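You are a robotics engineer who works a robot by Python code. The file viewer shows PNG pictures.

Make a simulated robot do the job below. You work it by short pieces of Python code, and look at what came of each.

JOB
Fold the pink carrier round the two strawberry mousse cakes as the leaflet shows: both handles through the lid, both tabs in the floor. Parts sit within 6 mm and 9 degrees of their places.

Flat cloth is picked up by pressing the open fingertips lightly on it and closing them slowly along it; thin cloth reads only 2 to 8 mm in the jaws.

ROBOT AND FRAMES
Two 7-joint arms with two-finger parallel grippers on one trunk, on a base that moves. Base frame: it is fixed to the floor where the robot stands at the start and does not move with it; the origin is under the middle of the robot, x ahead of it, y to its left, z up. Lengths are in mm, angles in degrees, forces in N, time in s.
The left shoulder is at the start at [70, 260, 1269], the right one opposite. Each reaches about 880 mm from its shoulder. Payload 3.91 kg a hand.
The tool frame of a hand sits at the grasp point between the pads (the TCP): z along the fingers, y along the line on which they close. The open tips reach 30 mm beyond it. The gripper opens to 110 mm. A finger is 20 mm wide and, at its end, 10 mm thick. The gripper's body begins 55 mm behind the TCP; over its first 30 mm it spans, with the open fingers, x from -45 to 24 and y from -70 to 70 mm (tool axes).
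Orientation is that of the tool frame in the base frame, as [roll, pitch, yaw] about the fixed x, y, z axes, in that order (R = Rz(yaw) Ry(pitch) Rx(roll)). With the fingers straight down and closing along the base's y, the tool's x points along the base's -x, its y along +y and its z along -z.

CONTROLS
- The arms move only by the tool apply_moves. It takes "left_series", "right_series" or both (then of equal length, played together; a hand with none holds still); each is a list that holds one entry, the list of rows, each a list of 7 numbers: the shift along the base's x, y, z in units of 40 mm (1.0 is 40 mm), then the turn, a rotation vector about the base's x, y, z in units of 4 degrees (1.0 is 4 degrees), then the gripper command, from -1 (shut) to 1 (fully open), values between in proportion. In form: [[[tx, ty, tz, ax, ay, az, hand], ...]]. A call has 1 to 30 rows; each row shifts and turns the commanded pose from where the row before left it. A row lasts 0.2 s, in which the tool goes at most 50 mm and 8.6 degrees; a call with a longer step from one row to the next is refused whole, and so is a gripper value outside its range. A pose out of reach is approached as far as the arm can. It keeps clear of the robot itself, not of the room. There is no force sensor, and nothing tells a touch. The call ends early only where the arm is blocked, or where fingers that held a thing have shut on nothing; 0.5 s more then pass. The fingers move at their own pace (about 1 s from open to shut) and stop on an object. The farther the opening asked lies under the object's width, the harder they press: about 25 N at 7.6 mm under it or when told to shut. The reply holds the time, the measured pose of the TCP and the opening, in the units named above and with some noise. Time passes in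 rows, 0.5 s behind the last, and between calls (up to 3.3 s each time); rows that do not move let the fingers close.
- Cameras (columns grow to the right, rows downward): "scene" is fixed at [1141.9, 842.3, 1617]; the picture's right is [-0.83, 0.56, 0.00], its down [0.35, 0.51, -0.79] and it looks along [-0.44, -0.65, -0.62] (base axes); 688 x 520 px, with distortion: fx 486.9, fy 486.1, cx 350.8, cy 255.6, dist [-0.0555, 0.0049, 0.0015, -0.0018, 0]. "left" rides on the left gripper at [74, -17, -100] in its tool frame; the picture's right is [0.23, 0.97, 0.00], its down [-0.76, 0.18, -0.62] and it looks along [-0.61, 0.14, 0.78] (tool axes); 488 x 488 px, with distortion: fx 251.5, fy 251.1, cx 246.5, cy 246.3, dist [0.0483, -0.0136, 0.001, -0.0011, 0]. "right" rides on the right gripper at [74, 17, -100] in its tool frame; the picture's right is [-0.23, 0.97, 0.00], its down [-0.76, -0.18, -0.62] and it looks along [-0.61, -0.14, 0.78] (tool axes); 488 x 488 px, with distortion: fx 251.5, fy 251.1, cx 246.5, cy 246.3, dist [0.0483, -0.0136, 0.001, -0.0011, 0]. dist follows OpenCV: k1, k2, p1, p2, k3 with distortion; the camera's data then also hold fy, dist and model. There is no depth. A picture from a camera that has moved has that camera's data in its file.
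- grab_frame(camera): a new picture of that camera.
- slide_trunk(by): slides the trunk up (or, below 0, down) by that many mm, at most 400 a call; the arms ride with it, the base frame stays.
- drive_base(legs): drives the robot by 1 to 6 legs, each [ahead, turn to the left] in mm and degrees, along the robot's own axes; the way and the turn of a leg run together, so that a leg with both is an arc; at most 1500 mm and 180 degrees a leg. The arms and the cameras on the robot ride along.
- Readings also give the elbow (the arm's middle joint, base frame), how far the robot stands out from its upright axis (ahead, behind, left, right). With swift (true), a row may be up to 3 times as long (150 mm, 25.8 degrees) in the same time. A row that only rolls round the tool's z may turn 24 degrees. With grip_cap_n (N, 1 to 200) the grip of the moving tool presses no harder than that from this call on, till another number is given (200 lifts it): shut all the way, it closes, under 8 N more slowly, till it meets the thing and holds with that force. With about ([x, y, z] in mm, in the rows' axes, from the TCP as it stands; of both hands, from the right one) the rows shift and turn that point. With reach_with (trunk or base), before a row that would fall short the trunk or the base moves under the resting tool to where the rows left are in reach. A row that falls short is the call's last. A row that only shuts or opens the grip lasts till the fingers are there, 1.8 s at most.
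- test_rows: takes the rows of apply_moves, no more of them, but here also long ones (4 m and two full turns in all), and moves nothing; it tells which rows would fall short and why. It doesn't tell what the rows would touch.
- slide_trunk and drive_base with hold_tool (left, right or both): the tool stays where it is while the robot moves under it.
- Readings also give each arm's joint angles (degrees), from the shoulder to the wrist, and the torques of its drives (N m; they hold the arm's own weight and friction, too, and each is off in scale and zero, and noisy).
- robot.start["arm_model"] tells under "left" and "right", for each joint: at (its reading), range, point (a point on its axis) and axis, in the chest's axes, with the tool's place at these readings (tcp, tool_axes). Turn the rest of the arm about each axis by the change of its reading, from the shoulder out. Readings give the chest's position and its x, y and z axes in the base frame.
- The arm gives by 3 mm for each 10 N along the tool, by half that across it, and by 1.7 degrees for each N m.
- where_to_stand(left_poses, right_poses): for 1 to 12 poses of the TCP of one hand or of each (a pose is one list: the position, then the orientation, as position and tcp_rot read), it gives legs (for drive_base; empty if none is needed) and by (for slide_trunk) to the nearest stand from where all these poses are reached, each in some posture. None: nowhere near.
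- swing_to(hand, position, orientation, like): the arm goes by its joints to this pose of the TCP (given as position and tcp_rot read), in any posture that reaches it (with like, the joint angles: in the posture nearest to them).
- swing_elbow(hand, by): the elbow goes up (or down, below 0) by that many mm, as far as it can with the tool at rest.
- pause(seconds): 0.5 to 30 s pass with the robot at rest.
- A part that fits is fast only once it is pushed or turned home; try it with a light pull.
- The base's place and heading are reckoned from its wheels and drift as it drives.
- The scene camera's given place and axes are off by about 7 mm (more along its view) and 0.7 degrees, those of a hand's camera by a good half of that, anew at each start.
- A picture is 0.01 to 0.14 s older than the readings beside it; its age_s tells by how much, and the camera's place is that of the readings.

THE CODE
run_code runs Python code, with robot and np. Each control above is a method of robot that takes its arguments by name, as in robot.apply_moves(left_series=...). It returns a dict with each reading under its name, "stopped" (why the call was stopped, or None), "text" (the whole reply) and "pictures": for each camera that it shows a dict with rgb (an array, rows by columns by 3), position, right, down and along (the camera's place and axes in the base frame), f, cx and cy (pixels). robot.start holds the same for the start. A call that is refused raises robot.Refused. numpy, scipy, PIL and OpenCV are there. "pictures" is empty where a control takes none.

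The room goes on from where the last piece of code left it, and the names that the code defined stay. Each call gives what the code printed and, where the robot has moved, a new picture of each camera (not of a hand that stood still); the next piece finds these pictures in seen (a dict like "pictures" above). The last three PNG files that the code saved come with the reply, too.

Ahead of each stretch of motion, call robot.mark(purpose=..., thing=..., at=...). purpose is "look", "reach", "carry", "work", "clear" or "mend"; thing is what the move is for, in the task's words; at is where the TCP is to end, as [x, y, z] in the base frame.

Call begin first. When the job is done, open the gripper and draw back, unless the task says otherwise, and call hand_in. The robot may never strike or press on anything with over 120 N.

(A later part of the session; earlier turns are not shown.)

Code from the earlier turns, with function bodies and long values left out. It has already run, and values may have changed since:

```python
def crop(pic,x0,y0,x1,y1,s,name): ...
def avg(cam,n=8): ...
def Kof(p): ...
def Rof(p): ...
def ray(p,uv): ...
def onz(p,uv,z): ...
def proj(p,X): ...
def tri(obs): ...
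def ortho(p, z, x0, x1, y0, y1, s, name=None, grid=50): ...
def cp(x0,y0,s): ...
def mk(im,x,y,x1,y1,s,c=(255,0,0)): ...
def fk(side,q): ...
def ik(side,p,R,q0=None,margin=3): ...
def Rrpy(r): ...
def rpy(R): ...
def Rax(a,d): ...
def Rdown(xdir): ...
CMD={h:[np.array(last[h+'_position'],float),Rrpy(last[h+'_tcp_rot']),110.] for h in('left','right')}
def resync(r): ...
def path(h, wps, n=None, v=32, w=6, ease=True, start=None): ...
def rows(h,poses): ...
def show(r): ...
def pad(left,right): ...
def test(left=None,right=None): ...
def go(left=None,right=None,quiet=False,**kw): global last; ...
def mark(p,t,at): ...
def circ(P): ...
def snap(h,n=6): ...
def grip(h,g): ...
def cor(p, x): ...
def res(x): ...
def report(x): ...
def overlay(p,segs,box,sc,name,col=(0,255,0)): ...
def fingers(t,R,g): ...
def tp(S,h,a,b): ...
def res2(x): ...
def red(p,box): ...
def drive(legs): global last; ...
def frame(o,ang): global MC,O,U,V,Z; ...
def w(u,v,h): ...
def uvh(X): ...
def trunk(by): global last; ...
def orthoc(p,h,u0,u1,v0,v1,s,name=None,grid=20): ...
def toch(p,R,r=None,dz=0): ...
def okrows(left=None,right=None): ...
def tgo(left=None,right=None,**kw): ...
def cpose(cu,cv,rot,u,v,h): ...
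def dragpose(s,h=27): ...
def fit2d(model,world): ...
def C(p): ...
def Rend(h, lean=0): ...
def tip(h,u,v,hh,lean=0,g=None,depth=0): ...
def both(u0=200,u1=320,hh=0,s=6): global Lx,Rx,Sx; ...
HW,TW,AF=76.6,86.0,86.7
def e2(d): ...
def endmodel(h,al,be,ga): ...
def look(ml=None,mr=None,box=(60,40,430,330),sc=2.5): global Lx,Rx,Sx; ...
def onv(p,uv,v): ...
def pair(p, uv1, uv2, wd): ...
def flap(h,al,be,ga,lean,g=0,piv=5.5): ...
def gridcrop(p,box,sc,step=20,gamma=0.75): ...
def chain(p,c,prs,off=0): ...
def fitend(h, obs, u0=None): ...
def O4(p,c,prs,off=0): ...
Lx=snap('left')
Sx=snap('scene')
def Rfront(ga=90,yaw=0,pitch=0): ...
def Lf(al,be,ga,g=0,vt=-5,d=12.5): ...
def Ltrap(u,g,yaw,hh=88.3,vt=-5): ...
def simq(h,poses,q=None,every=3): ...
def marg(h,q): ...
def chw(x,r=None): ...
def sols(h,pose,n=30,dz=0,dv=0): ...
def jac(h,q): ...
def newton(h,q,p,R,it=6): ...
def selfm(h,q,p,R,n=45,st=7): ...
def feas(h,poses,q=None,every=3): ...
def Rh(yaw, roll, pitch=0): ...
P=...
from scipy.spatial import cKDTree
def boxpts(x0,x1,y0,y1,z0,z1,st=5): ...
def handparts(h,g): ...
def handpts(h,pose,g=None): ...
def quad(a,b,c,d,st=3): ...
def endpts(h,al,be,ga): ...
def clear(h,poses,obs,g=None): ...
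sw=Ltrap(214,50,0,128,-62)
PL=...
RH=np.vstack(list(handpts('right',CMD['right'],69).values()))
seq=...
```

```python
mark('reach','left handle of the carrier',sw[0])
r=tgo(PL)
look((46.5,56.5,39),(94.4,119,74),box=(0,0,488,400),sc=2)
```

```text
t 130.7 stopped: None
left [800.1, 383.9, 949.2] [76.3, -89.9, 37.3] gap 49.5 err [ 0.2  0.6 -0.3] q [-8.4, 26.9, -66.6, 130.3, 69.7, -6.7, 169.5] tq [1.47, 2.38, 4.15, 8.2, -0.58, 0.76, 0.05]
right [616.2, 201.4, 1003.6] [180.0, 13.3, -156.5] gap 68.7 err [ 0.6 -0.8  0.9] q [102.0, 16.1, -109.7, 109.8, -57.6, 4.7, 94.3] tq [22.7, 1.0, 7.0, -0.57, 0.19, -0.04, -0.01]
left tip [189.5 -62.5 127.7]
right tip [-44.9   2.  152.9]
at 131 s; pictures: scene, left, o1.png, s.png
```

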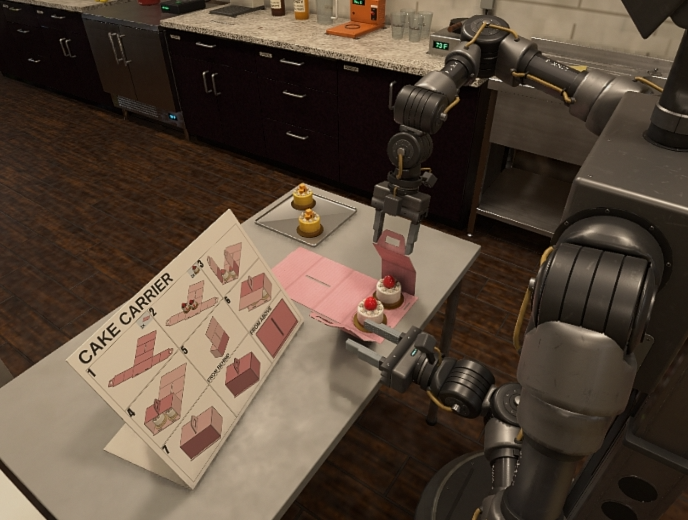

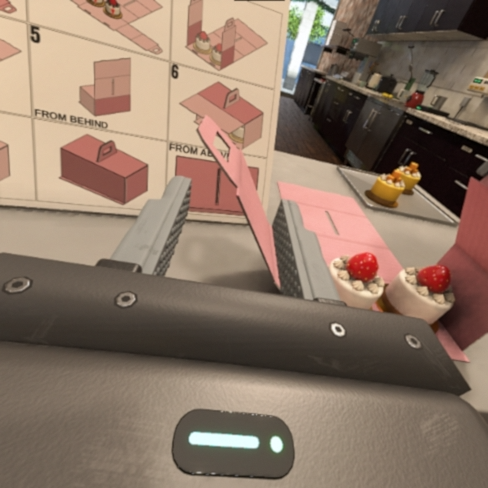

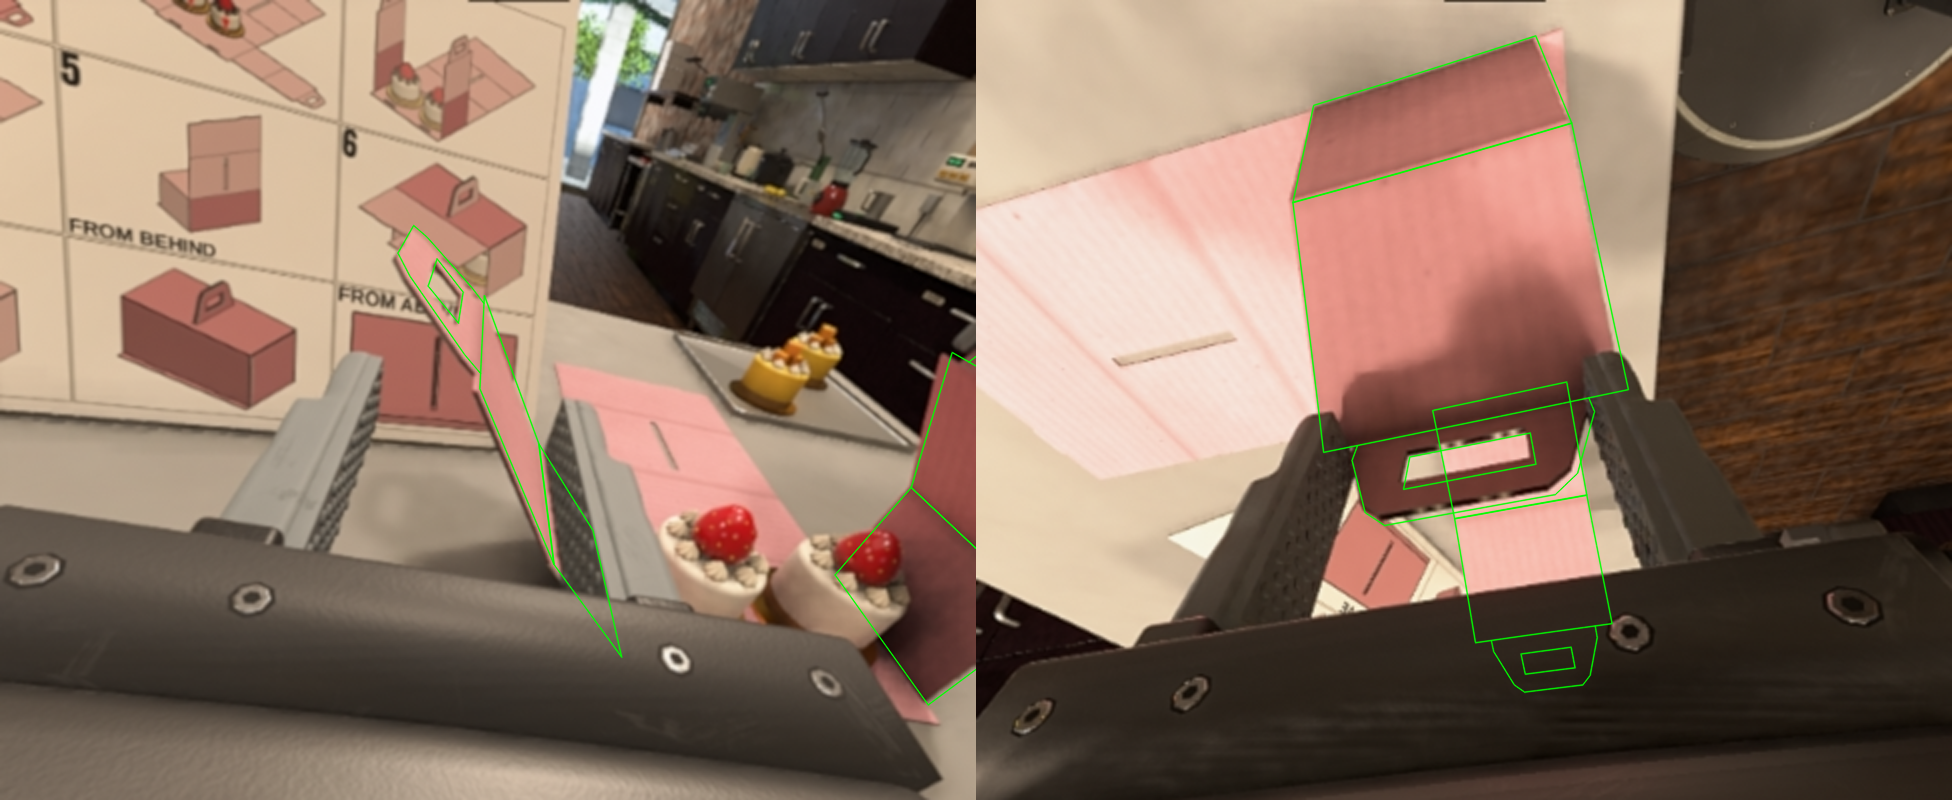

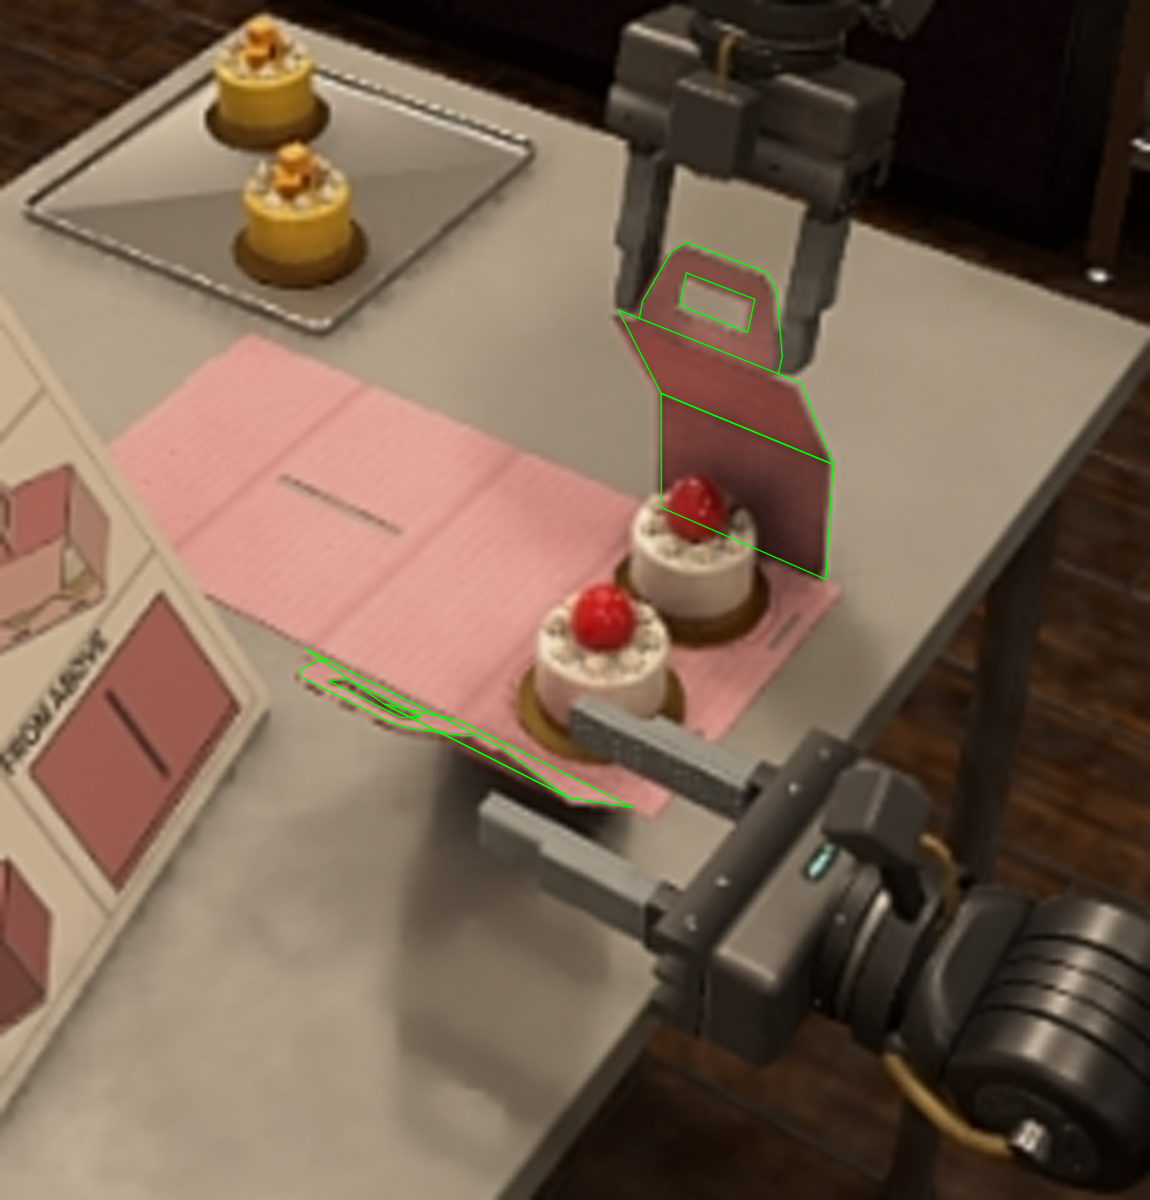

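```python
def Lpush(al,be,ga,g,d=22.5):
    K=np.array([AF,-0.8])+HW*e2(al)+TW*e2(be)+d*e2(ga)+0.8*e2(ga-90);return Ltrap(K[0],g,0,K[1]-10)
P1=path('left',[Ltrap(213,46,0,127.5,-12),Ltrap(205,42,0,129)],n=4)
P2=path('left',[Lpush(54,69,52,34),Lpush(62,81,65,26),Lpush(70,93,78,20),Lpush(78,106,91,14)],n=8,start=P1[-1])
mark('work','left end flap of the carrier',P2[-1][0])
r=tgo(P1+P2)
look((78,106,91),(94.4,119,74),box=(100,50,400,330),sc=3.3)
```

```text
t 133.8 stopped: None
left [717.0, 285.8, 991.8] [97.2, -89.9, 16.2] gap 12.7 err [1.6 1.2 1. ] q [-9.7, -0.8, -52.3, 124.0, 52.1, -11.7, 152.6] tq [2.01, -5.6, 1.65, 8.49, -1.22, 0.6, 0.07]
right [616.2, 201.3, 1003.6] [179.9, 13.3, -156.9] gap 68.7 err [ 0.6 -0.9  0.9] q [102.0, 16.1, -109.6, 109.8, -57.6, 4.7, 94.5] tq [22.79, 0.88, 6.99, -0.27, 0.3, 0.06, -0.12]
left tip [ 74.2  -5.4 170.3]
right tip [-45.    2.  152.9]
at 134 s; pictures: scene, left, o1.png, s.png
```

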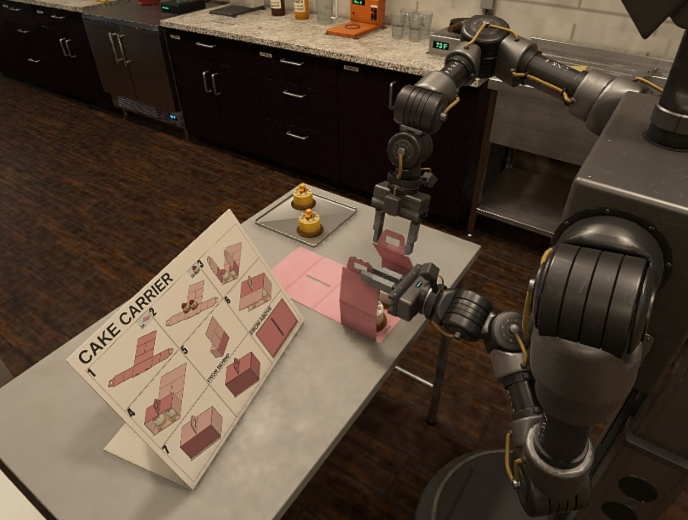

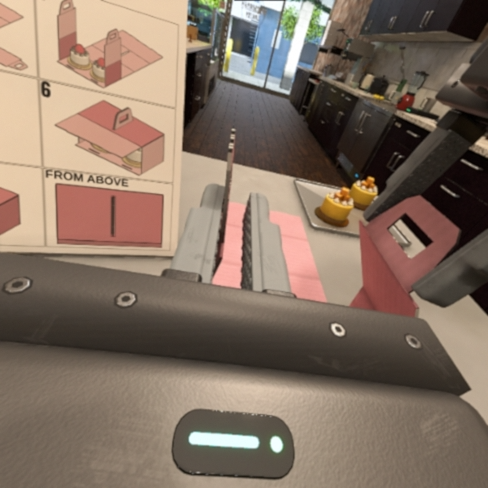

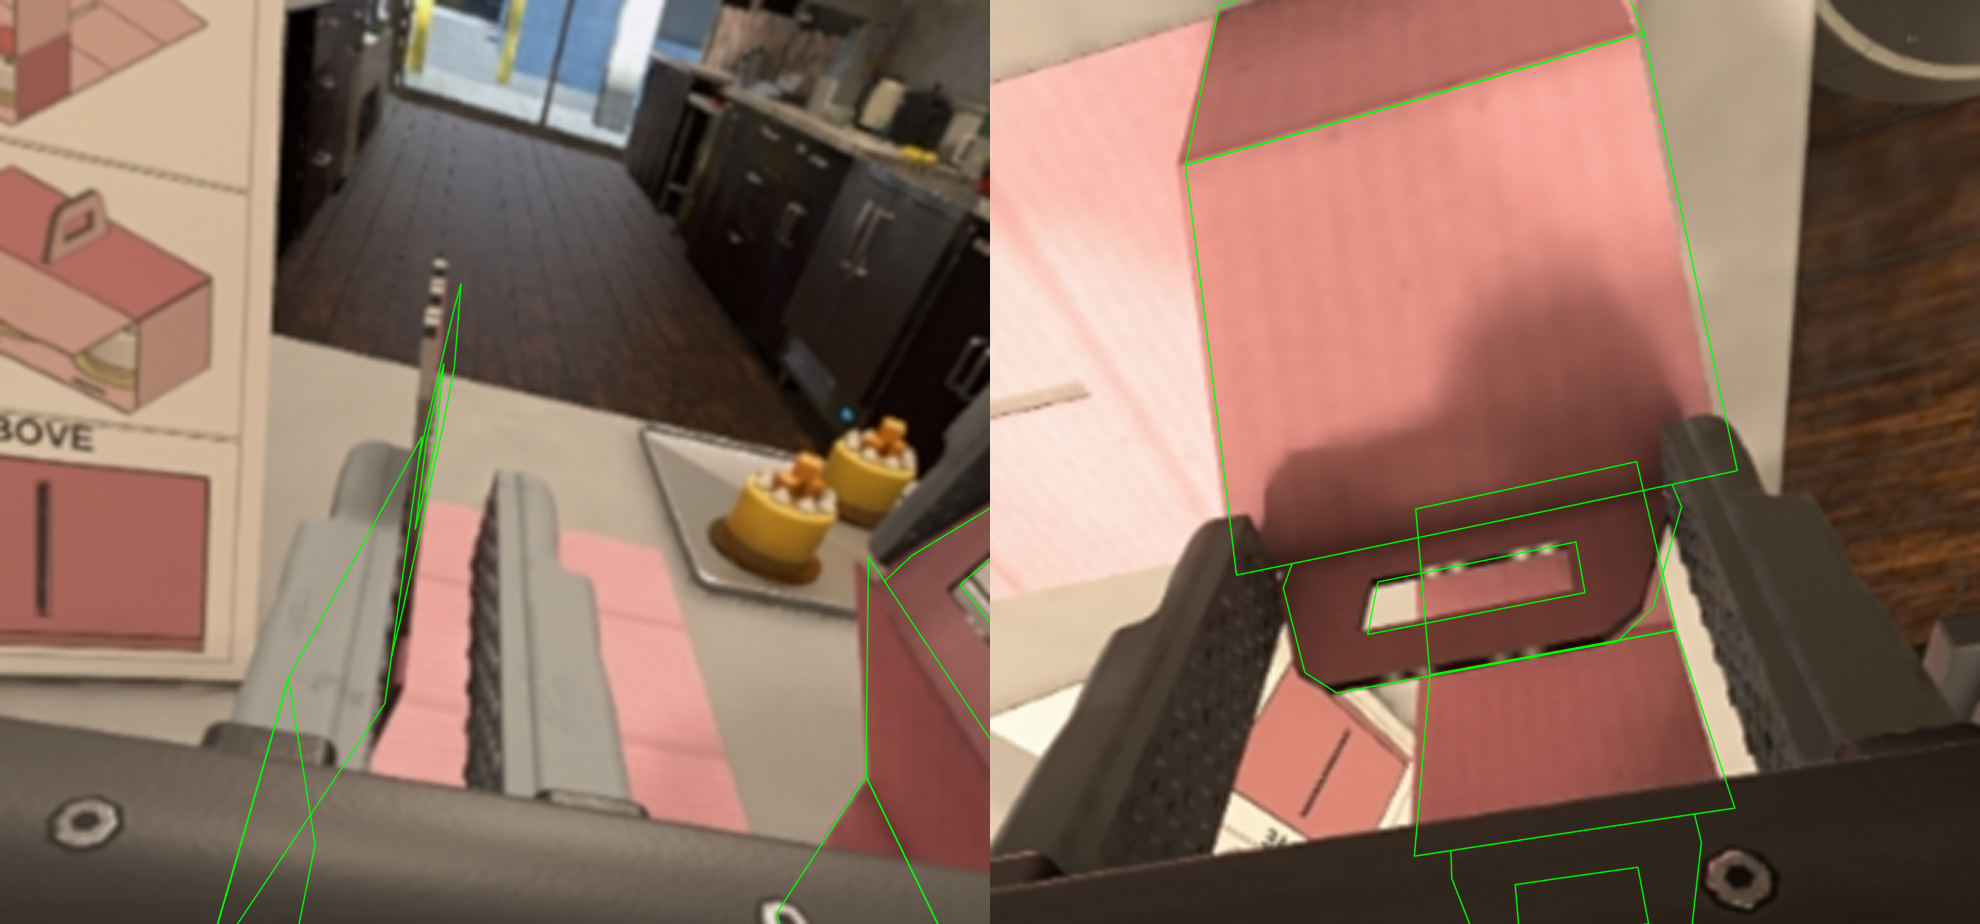

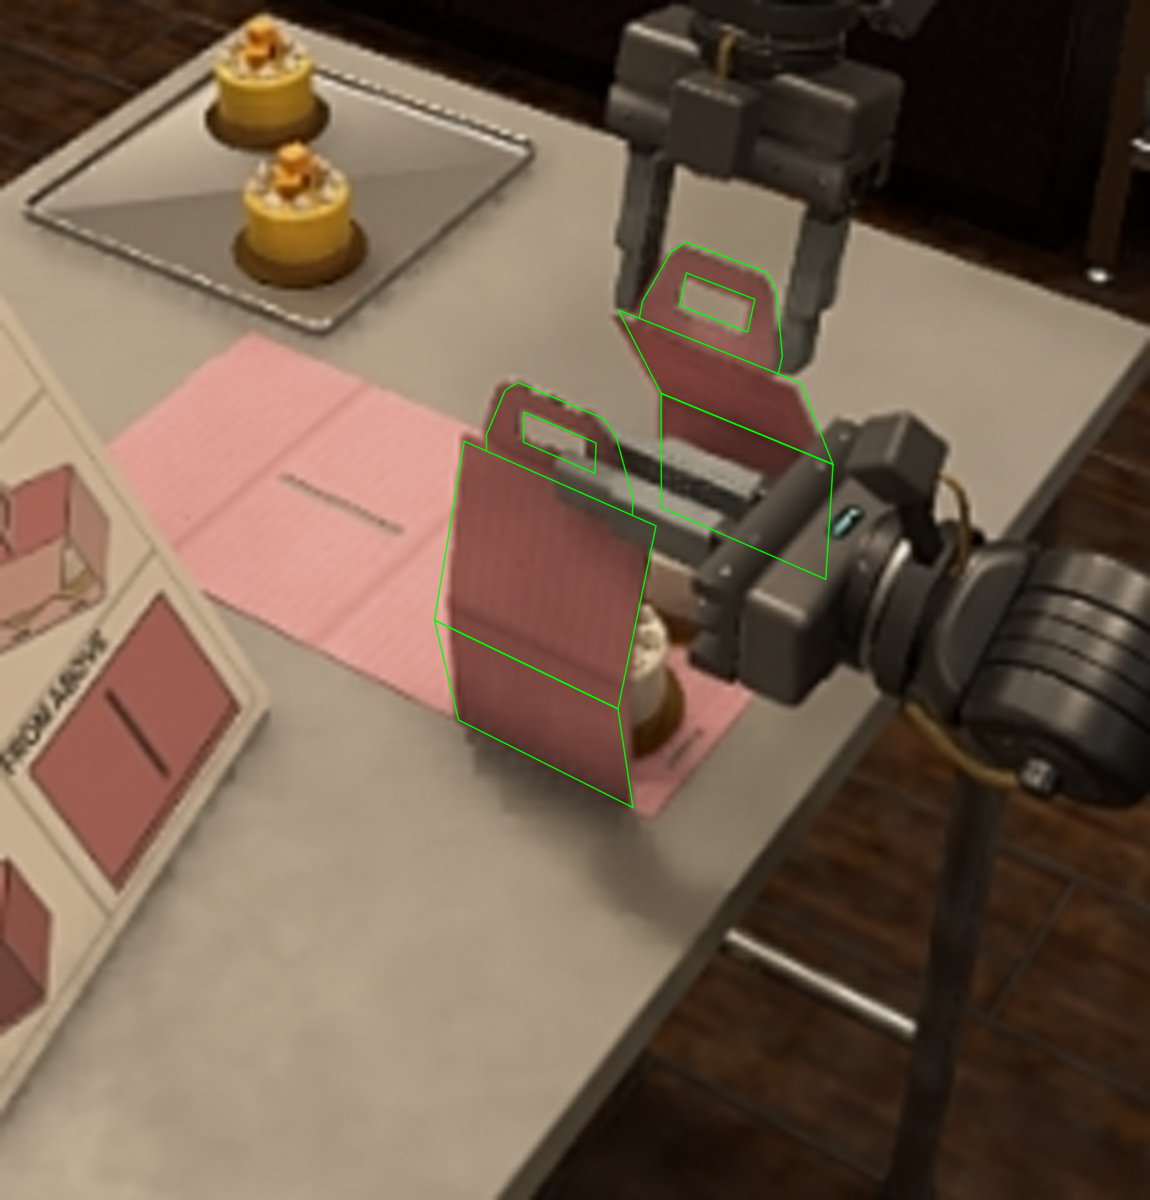

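```python
c=cp(250,180,5)
for px,v in[((449,603),46),((632,691),-46),((461,436),46),((457,720),46),((632,806),-46)]: print(onv(C(Sx),c(*px),v).round(1))
overlay(C(Sx),endmodel('left',84.5,99,88),(320,240,410,350),9,'s.png')
overlay(C(Lx),endmodel('left',84.5,99,88),(170,100,300,300),5,'o1.png');print(np.array([AF,-0.8])+HW*e2(84.5)+TW*e2(99))
```

```text
[91.6 46.  76. ]
[ 91.6 -46.   75.6]
[ 80.8  46.  161.4]
[87.6 46.   0.5]
[ 87.2 -46.    1.1]
[ 80.58842065 160.38854609]
at 134 s; pictures: s.png, o1.png
```

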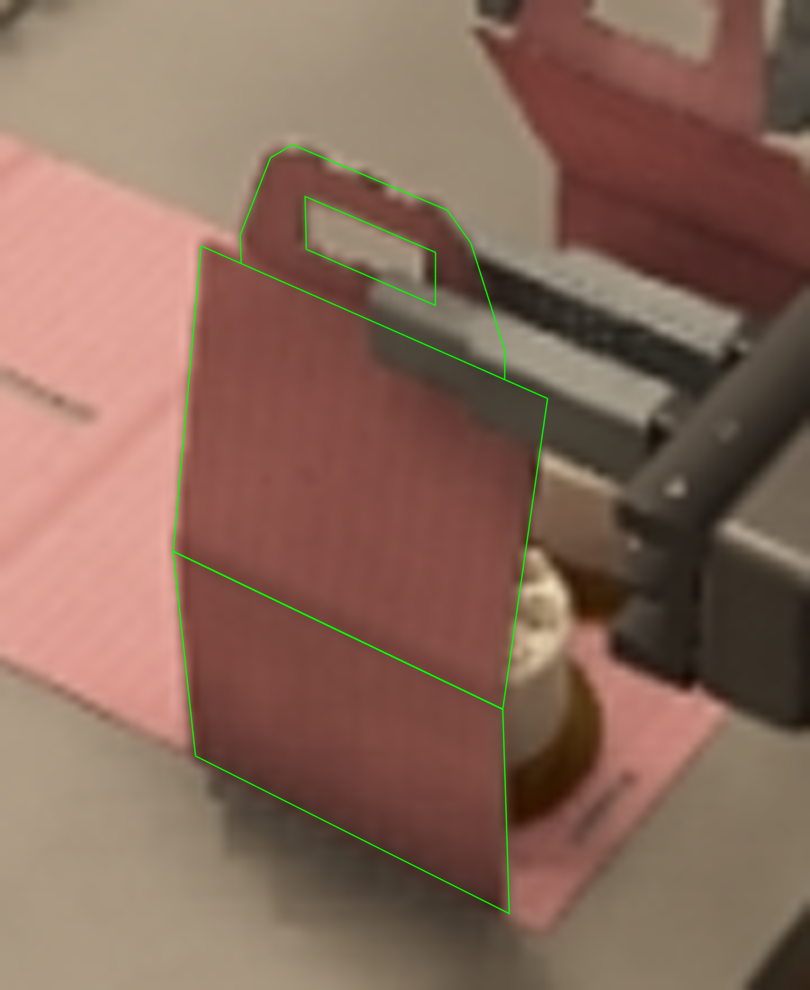

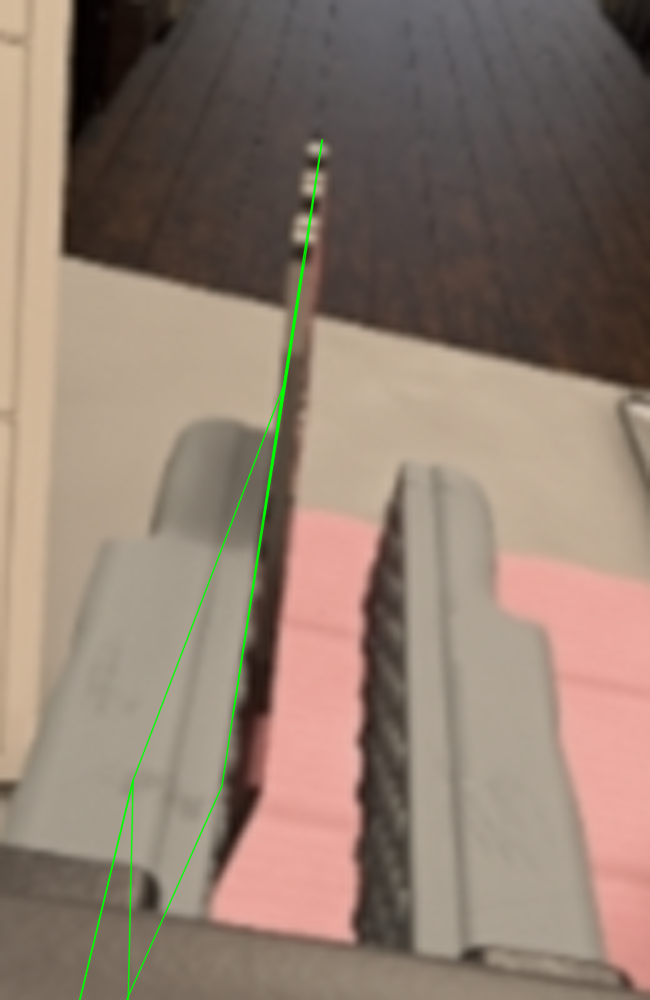

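```python
c=cp(170,100,5)
for px in[(405,463),(470,470),(497,606),(545,625),(592,945),(418,945)]:
    X=onz(C(Lx),c(*px),Lx['tcp'][0][2]+10);print(((X-Lx['tcp'][0])@Lx['tcp'][1]).round(1))
VT=-13
A=path('left',[Lf(86,101.5,90,12,VT,13)],n=2)
A+= [Lf(86,101.5,90,0,VT,13)]*4
B=path('left',[Lf(al,be,90,0,VT,13) for al,be in[(87.5,115),(88,130),(88,145),(88,160),(88.3,179.5)]],n=11,start=A[-1])
PR=path('right',[flap('right',82,120,75,13),flap('right',70,120,75,13)],n=7)
print(uvh(flap('right',94.4,119,74,13)[0]),uvh(CMD['right'][0]))
mark('work','left top and handle of the carrier',B[-1][0])
r=tgo(A+B,PR)
look((88.3,179.5,90),(70,120,75),box=(100,50,460,330),sc=2.7)
```

```text
[10.   7.4 26.1]
[10.  15.  27.9]
[10.  16.2  0.5]
[10.  20.9 -1.2]
[ 10.   20.2 -41.5]
[ 10.    7.5 -44.2]
[-54.15023976   1.         183.09039411] [-52.04363472   1.         181.23651785]
t 137.6 stopped: None
left [648.0, 265.0, 912.1] [9.7, -89.6, 103.8] gap 1.5 err [-0.6  0.6  1.1] q [-10.7, -6.8, -54.3, 101.9, 51.2, 3.7, 163.6] tq [1.44, -8.99, 1.66, 8.36, -0.62, 0.28, 0.08]
right [586.0, 189.2, 1000.7] [179.8, 13.1, -156.9] gap 68.7 err [0.5 0.  1.2] q [101.8, 21.1, -110.4, 112.3, -57.7, 4.1, 91.7] tq [22.26, 0.02, 7.37, -0.13, 0.44, 0.26, -0.2]
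left tip [  2.7 -13.8  90.8]
right tip [-77.6   1.1 150. ]
at 138 s; pictures: scene, right, left, o1.png, s.png
```

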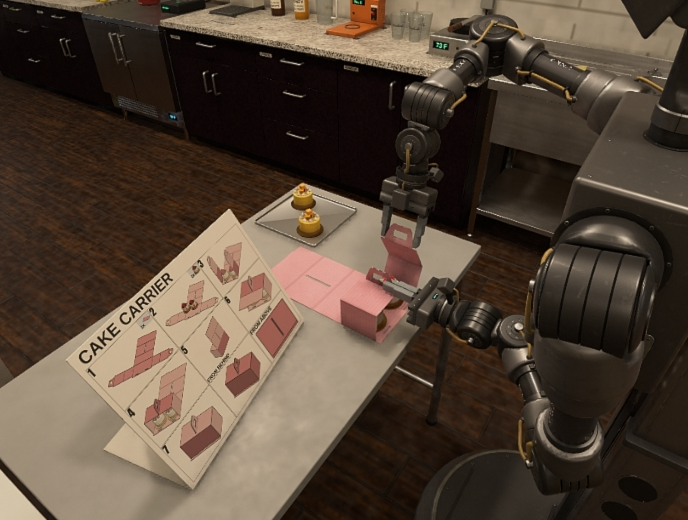

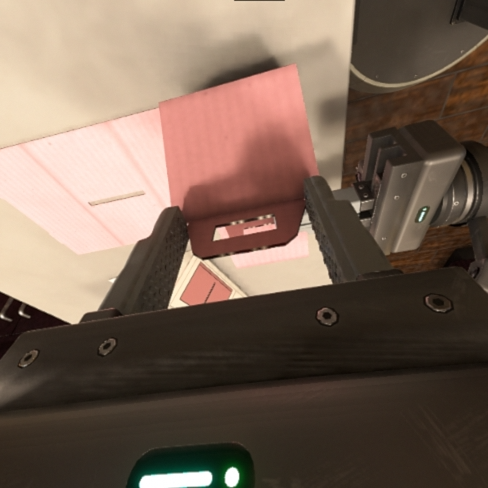

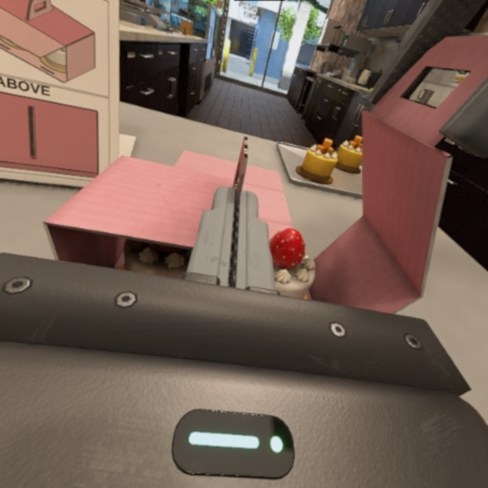

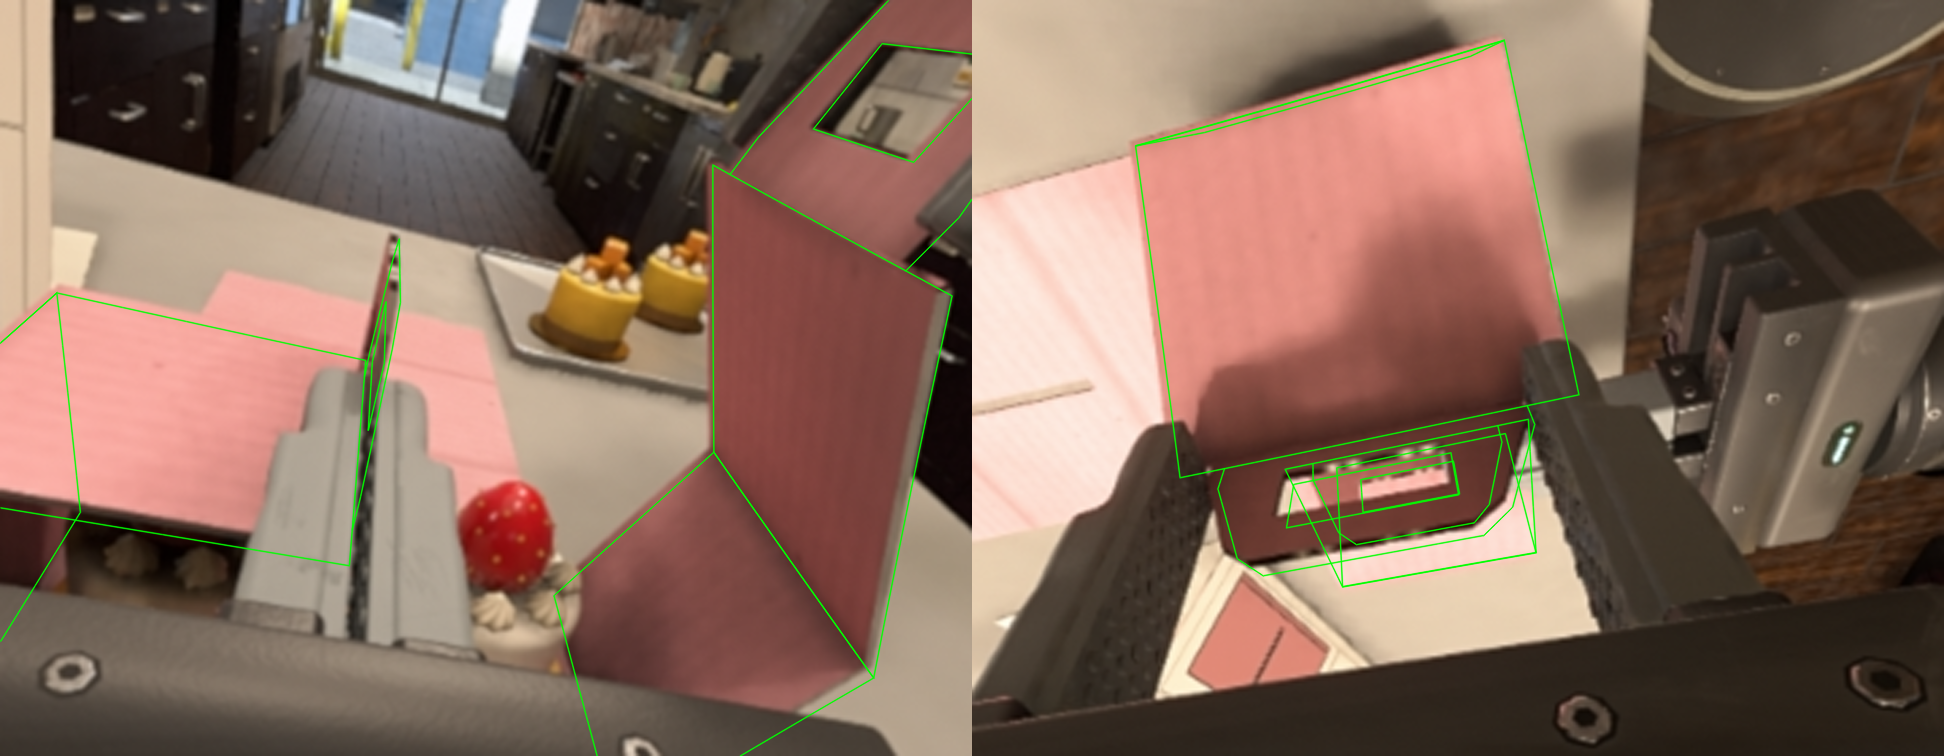

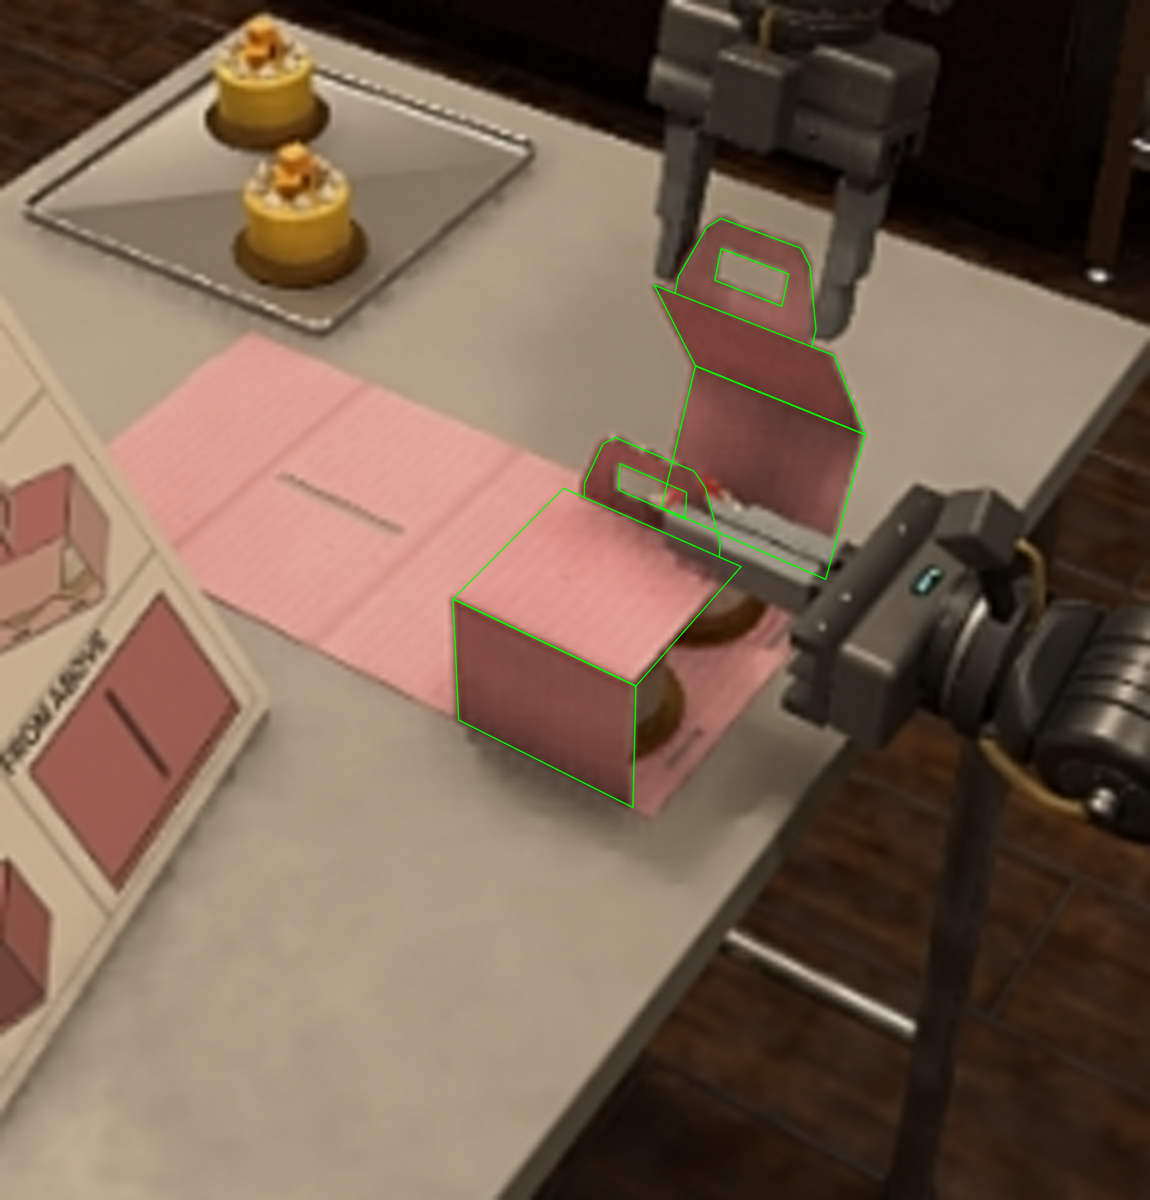

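```python
def handparts(h,g):
    cy=-17 if h=='left' else 17
    th=np.linspace(0,2*np.pi,28)
    F=lambda s:np.vstack([boxpts(-10,10,s*g/2,s*(g/2+10),0,30,2),boxpts(-10,10,s*g/2,s*(g/2+14.5),-45,0,3),boxpts(-14,14,s*g/2,s*(g/2+16),-55,-45,4)])
    return {'f+':F(1),'f-':F(-1),
            'body':np.vstack([boxpts(-25,24,-70,70,-115,-55),boxpts(-45,-25,-22,22,-100,-55)]),
            'cam':boxpts(55,100,cy-20,cy+20,-135,-88),
            'wrist':np.array([[45*np.cos(t),45*np.sin(t),z] for t in th for z in np.arange(-300,-110,10)])}
n=10;s=np.arange(1,n+1)/n
PLc=[Ltrap(4,4+100*x,22*x,89.3-1.0*x,VT) for x in s]
mark('work','left top of the carrier',PLc[-1][0])
r=tgo(PLc)
look((88.3,179,135),(70,120,75),box=(30,50,390,330),sc=2.7)
```

```text
t 140.1 stopped: None
left [609.1, 265.9, 909.5] [-115.5, -89.8, -153.2] gap 104.5 err [ 0.3 -0.1 -0.3] q [-6.8, 5.1, -58.8, 107.8, 36.3, -6.3, 171.4] tq [2.58, -5.45, 2.22, 9.18, -0.53, 0.63, 0.11]
right [585.9, 189.2, 1000.6] [179.8, 13.3, -157.0] gap 68.7 err [0.4 0.  1.1] q [101.8, 21.1, -110.4, 112.4, -57.7, 4.0, 91.8] tq [23.13, 0.73, 7.8, -0.26, 0.47, 0.01, -0.14]
left tip [-44.  -32.3  88. ]
right tip [-77.6   1.1 149.9]
at 140 s; pictures: scene, left, o1.png, s.png
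```

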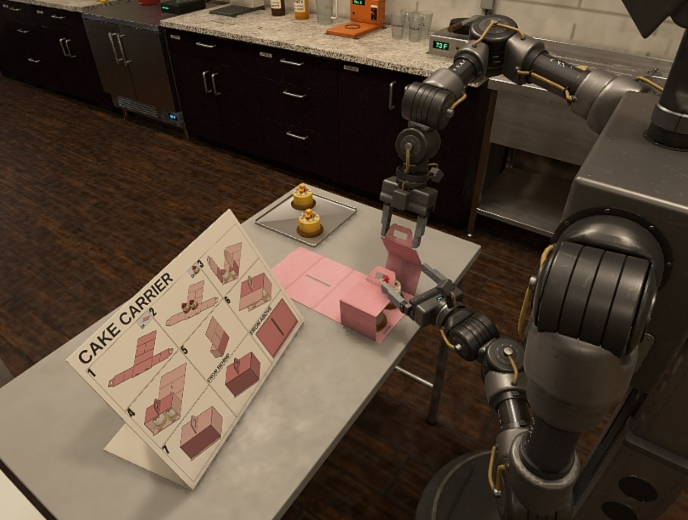

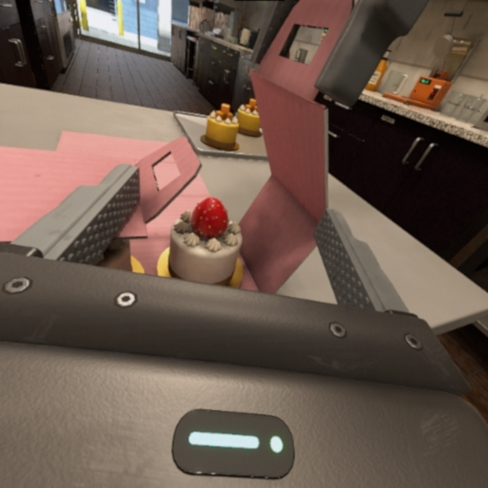

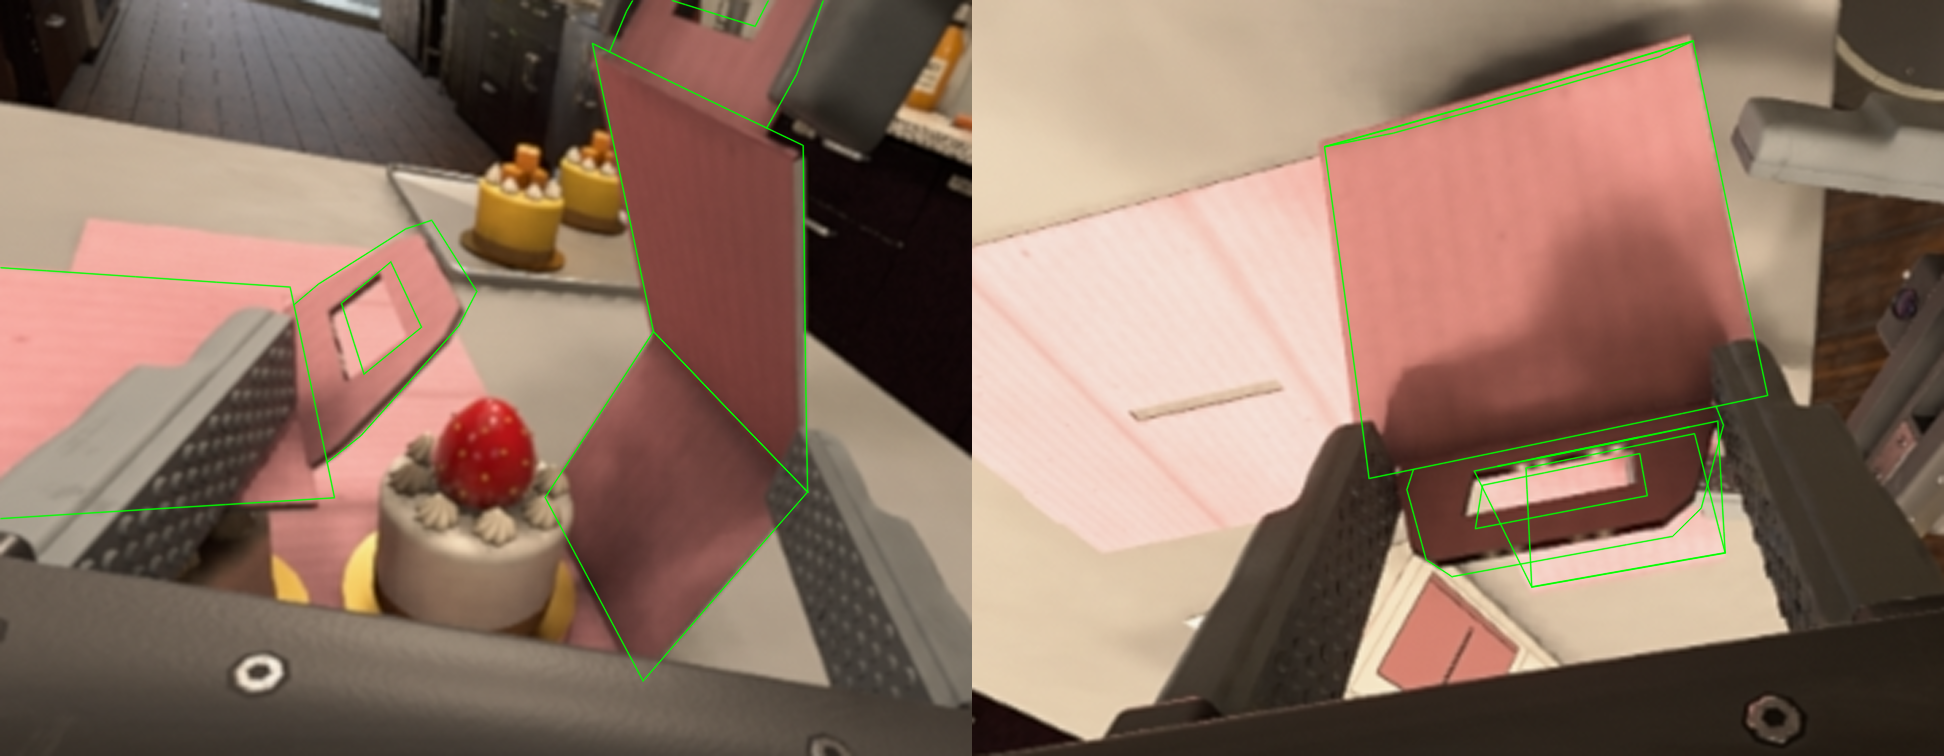

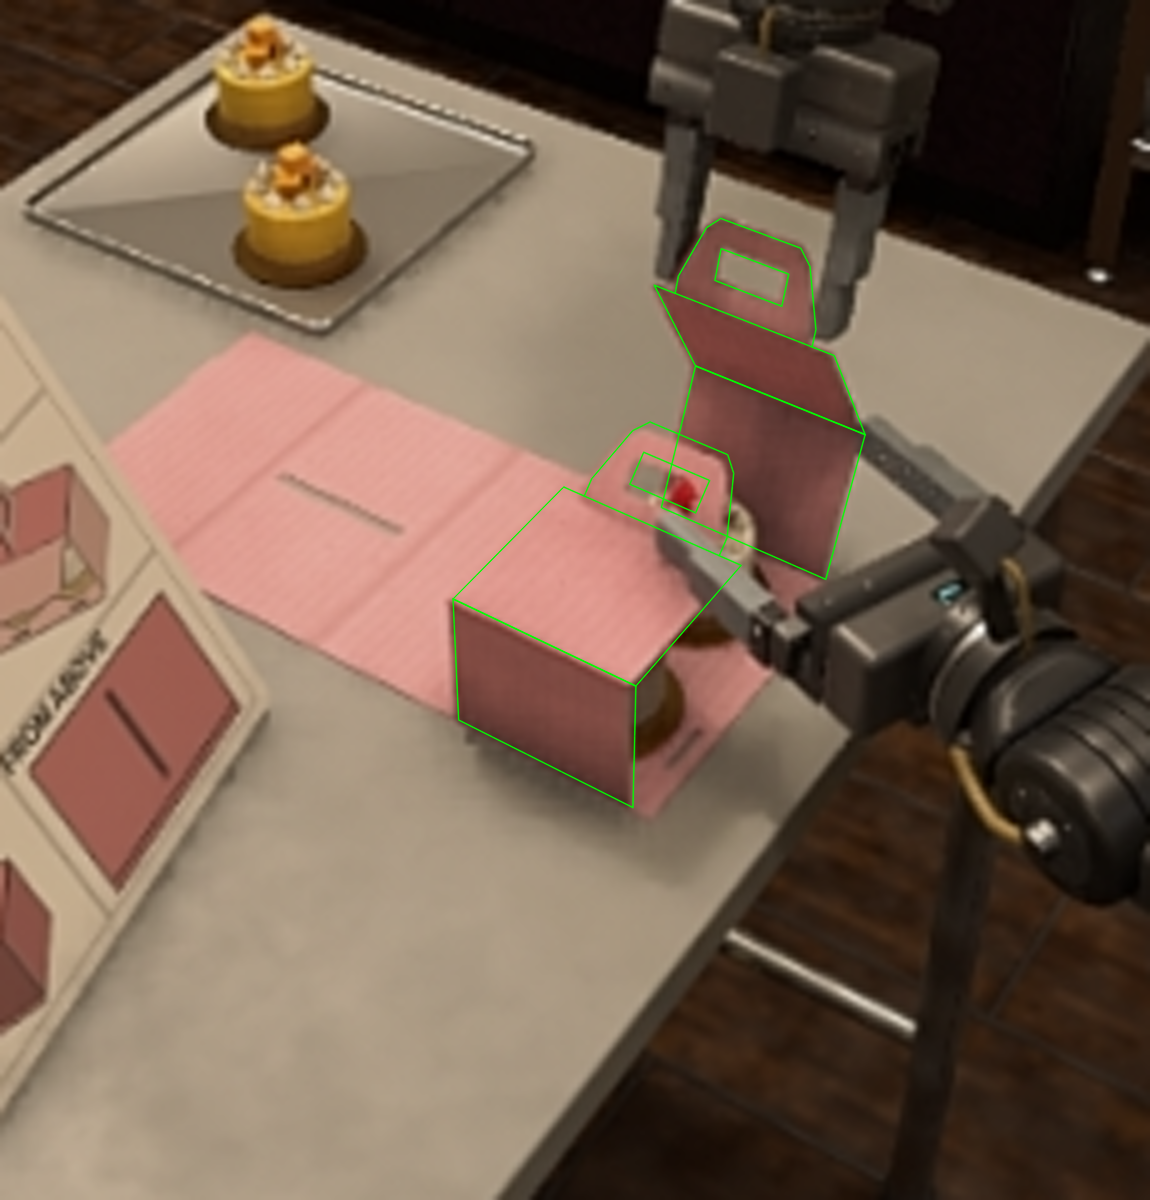

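```python
PR=path('right',[flap('right',al,be,88-le,le) for al,be,le in[(65,142,11),(66,163,8),(78,175,5.5),(90,178.5,4)]],n=12)
LH=np.vstack(list(handpts('left',CMD['left']).values()))
clear('right',PR,{'lhand':LH},69)
mark('work','right top and handle of the carrier',PR[-1][0])
r=tgo(None,PR)
look((87.5,179,93),(88.3,178.5,85),box=(30,50,390,330),sc=2.7)
```

```text
lhand (np.float64(9.9), 11, 'f+')
t 142.9 stopped: None
left [608.2, 267.6, 910.0] [-118.4, -89.8, -150.4] gap 104.5 err [-0.6  1.6  0.2] q [-6.8, 5.1, -58.8, 107.9, 36.4, -6.3, 171.3] tq [2.35, -5.81, 2.19, 8.83, -0.72, 0.68, 0.16]
right [653.3, 220.4, 934.7] [179.9, 4.3, -156.9] gap 68.7 err [-0.5  1.7  1. ] q [95.7, 2.4, -114.1, 97.6, -61.4, 2.3, 95.5] tq [23.88, 1.26, 7.09, -0.25, 0.35, -0.04, -0.08]
left tip [-44.2 -34.2  88.5]
right tip [-8.  -0.8 83.3]
at 143 s; pictures: scene, right, o1.png, s.png
```

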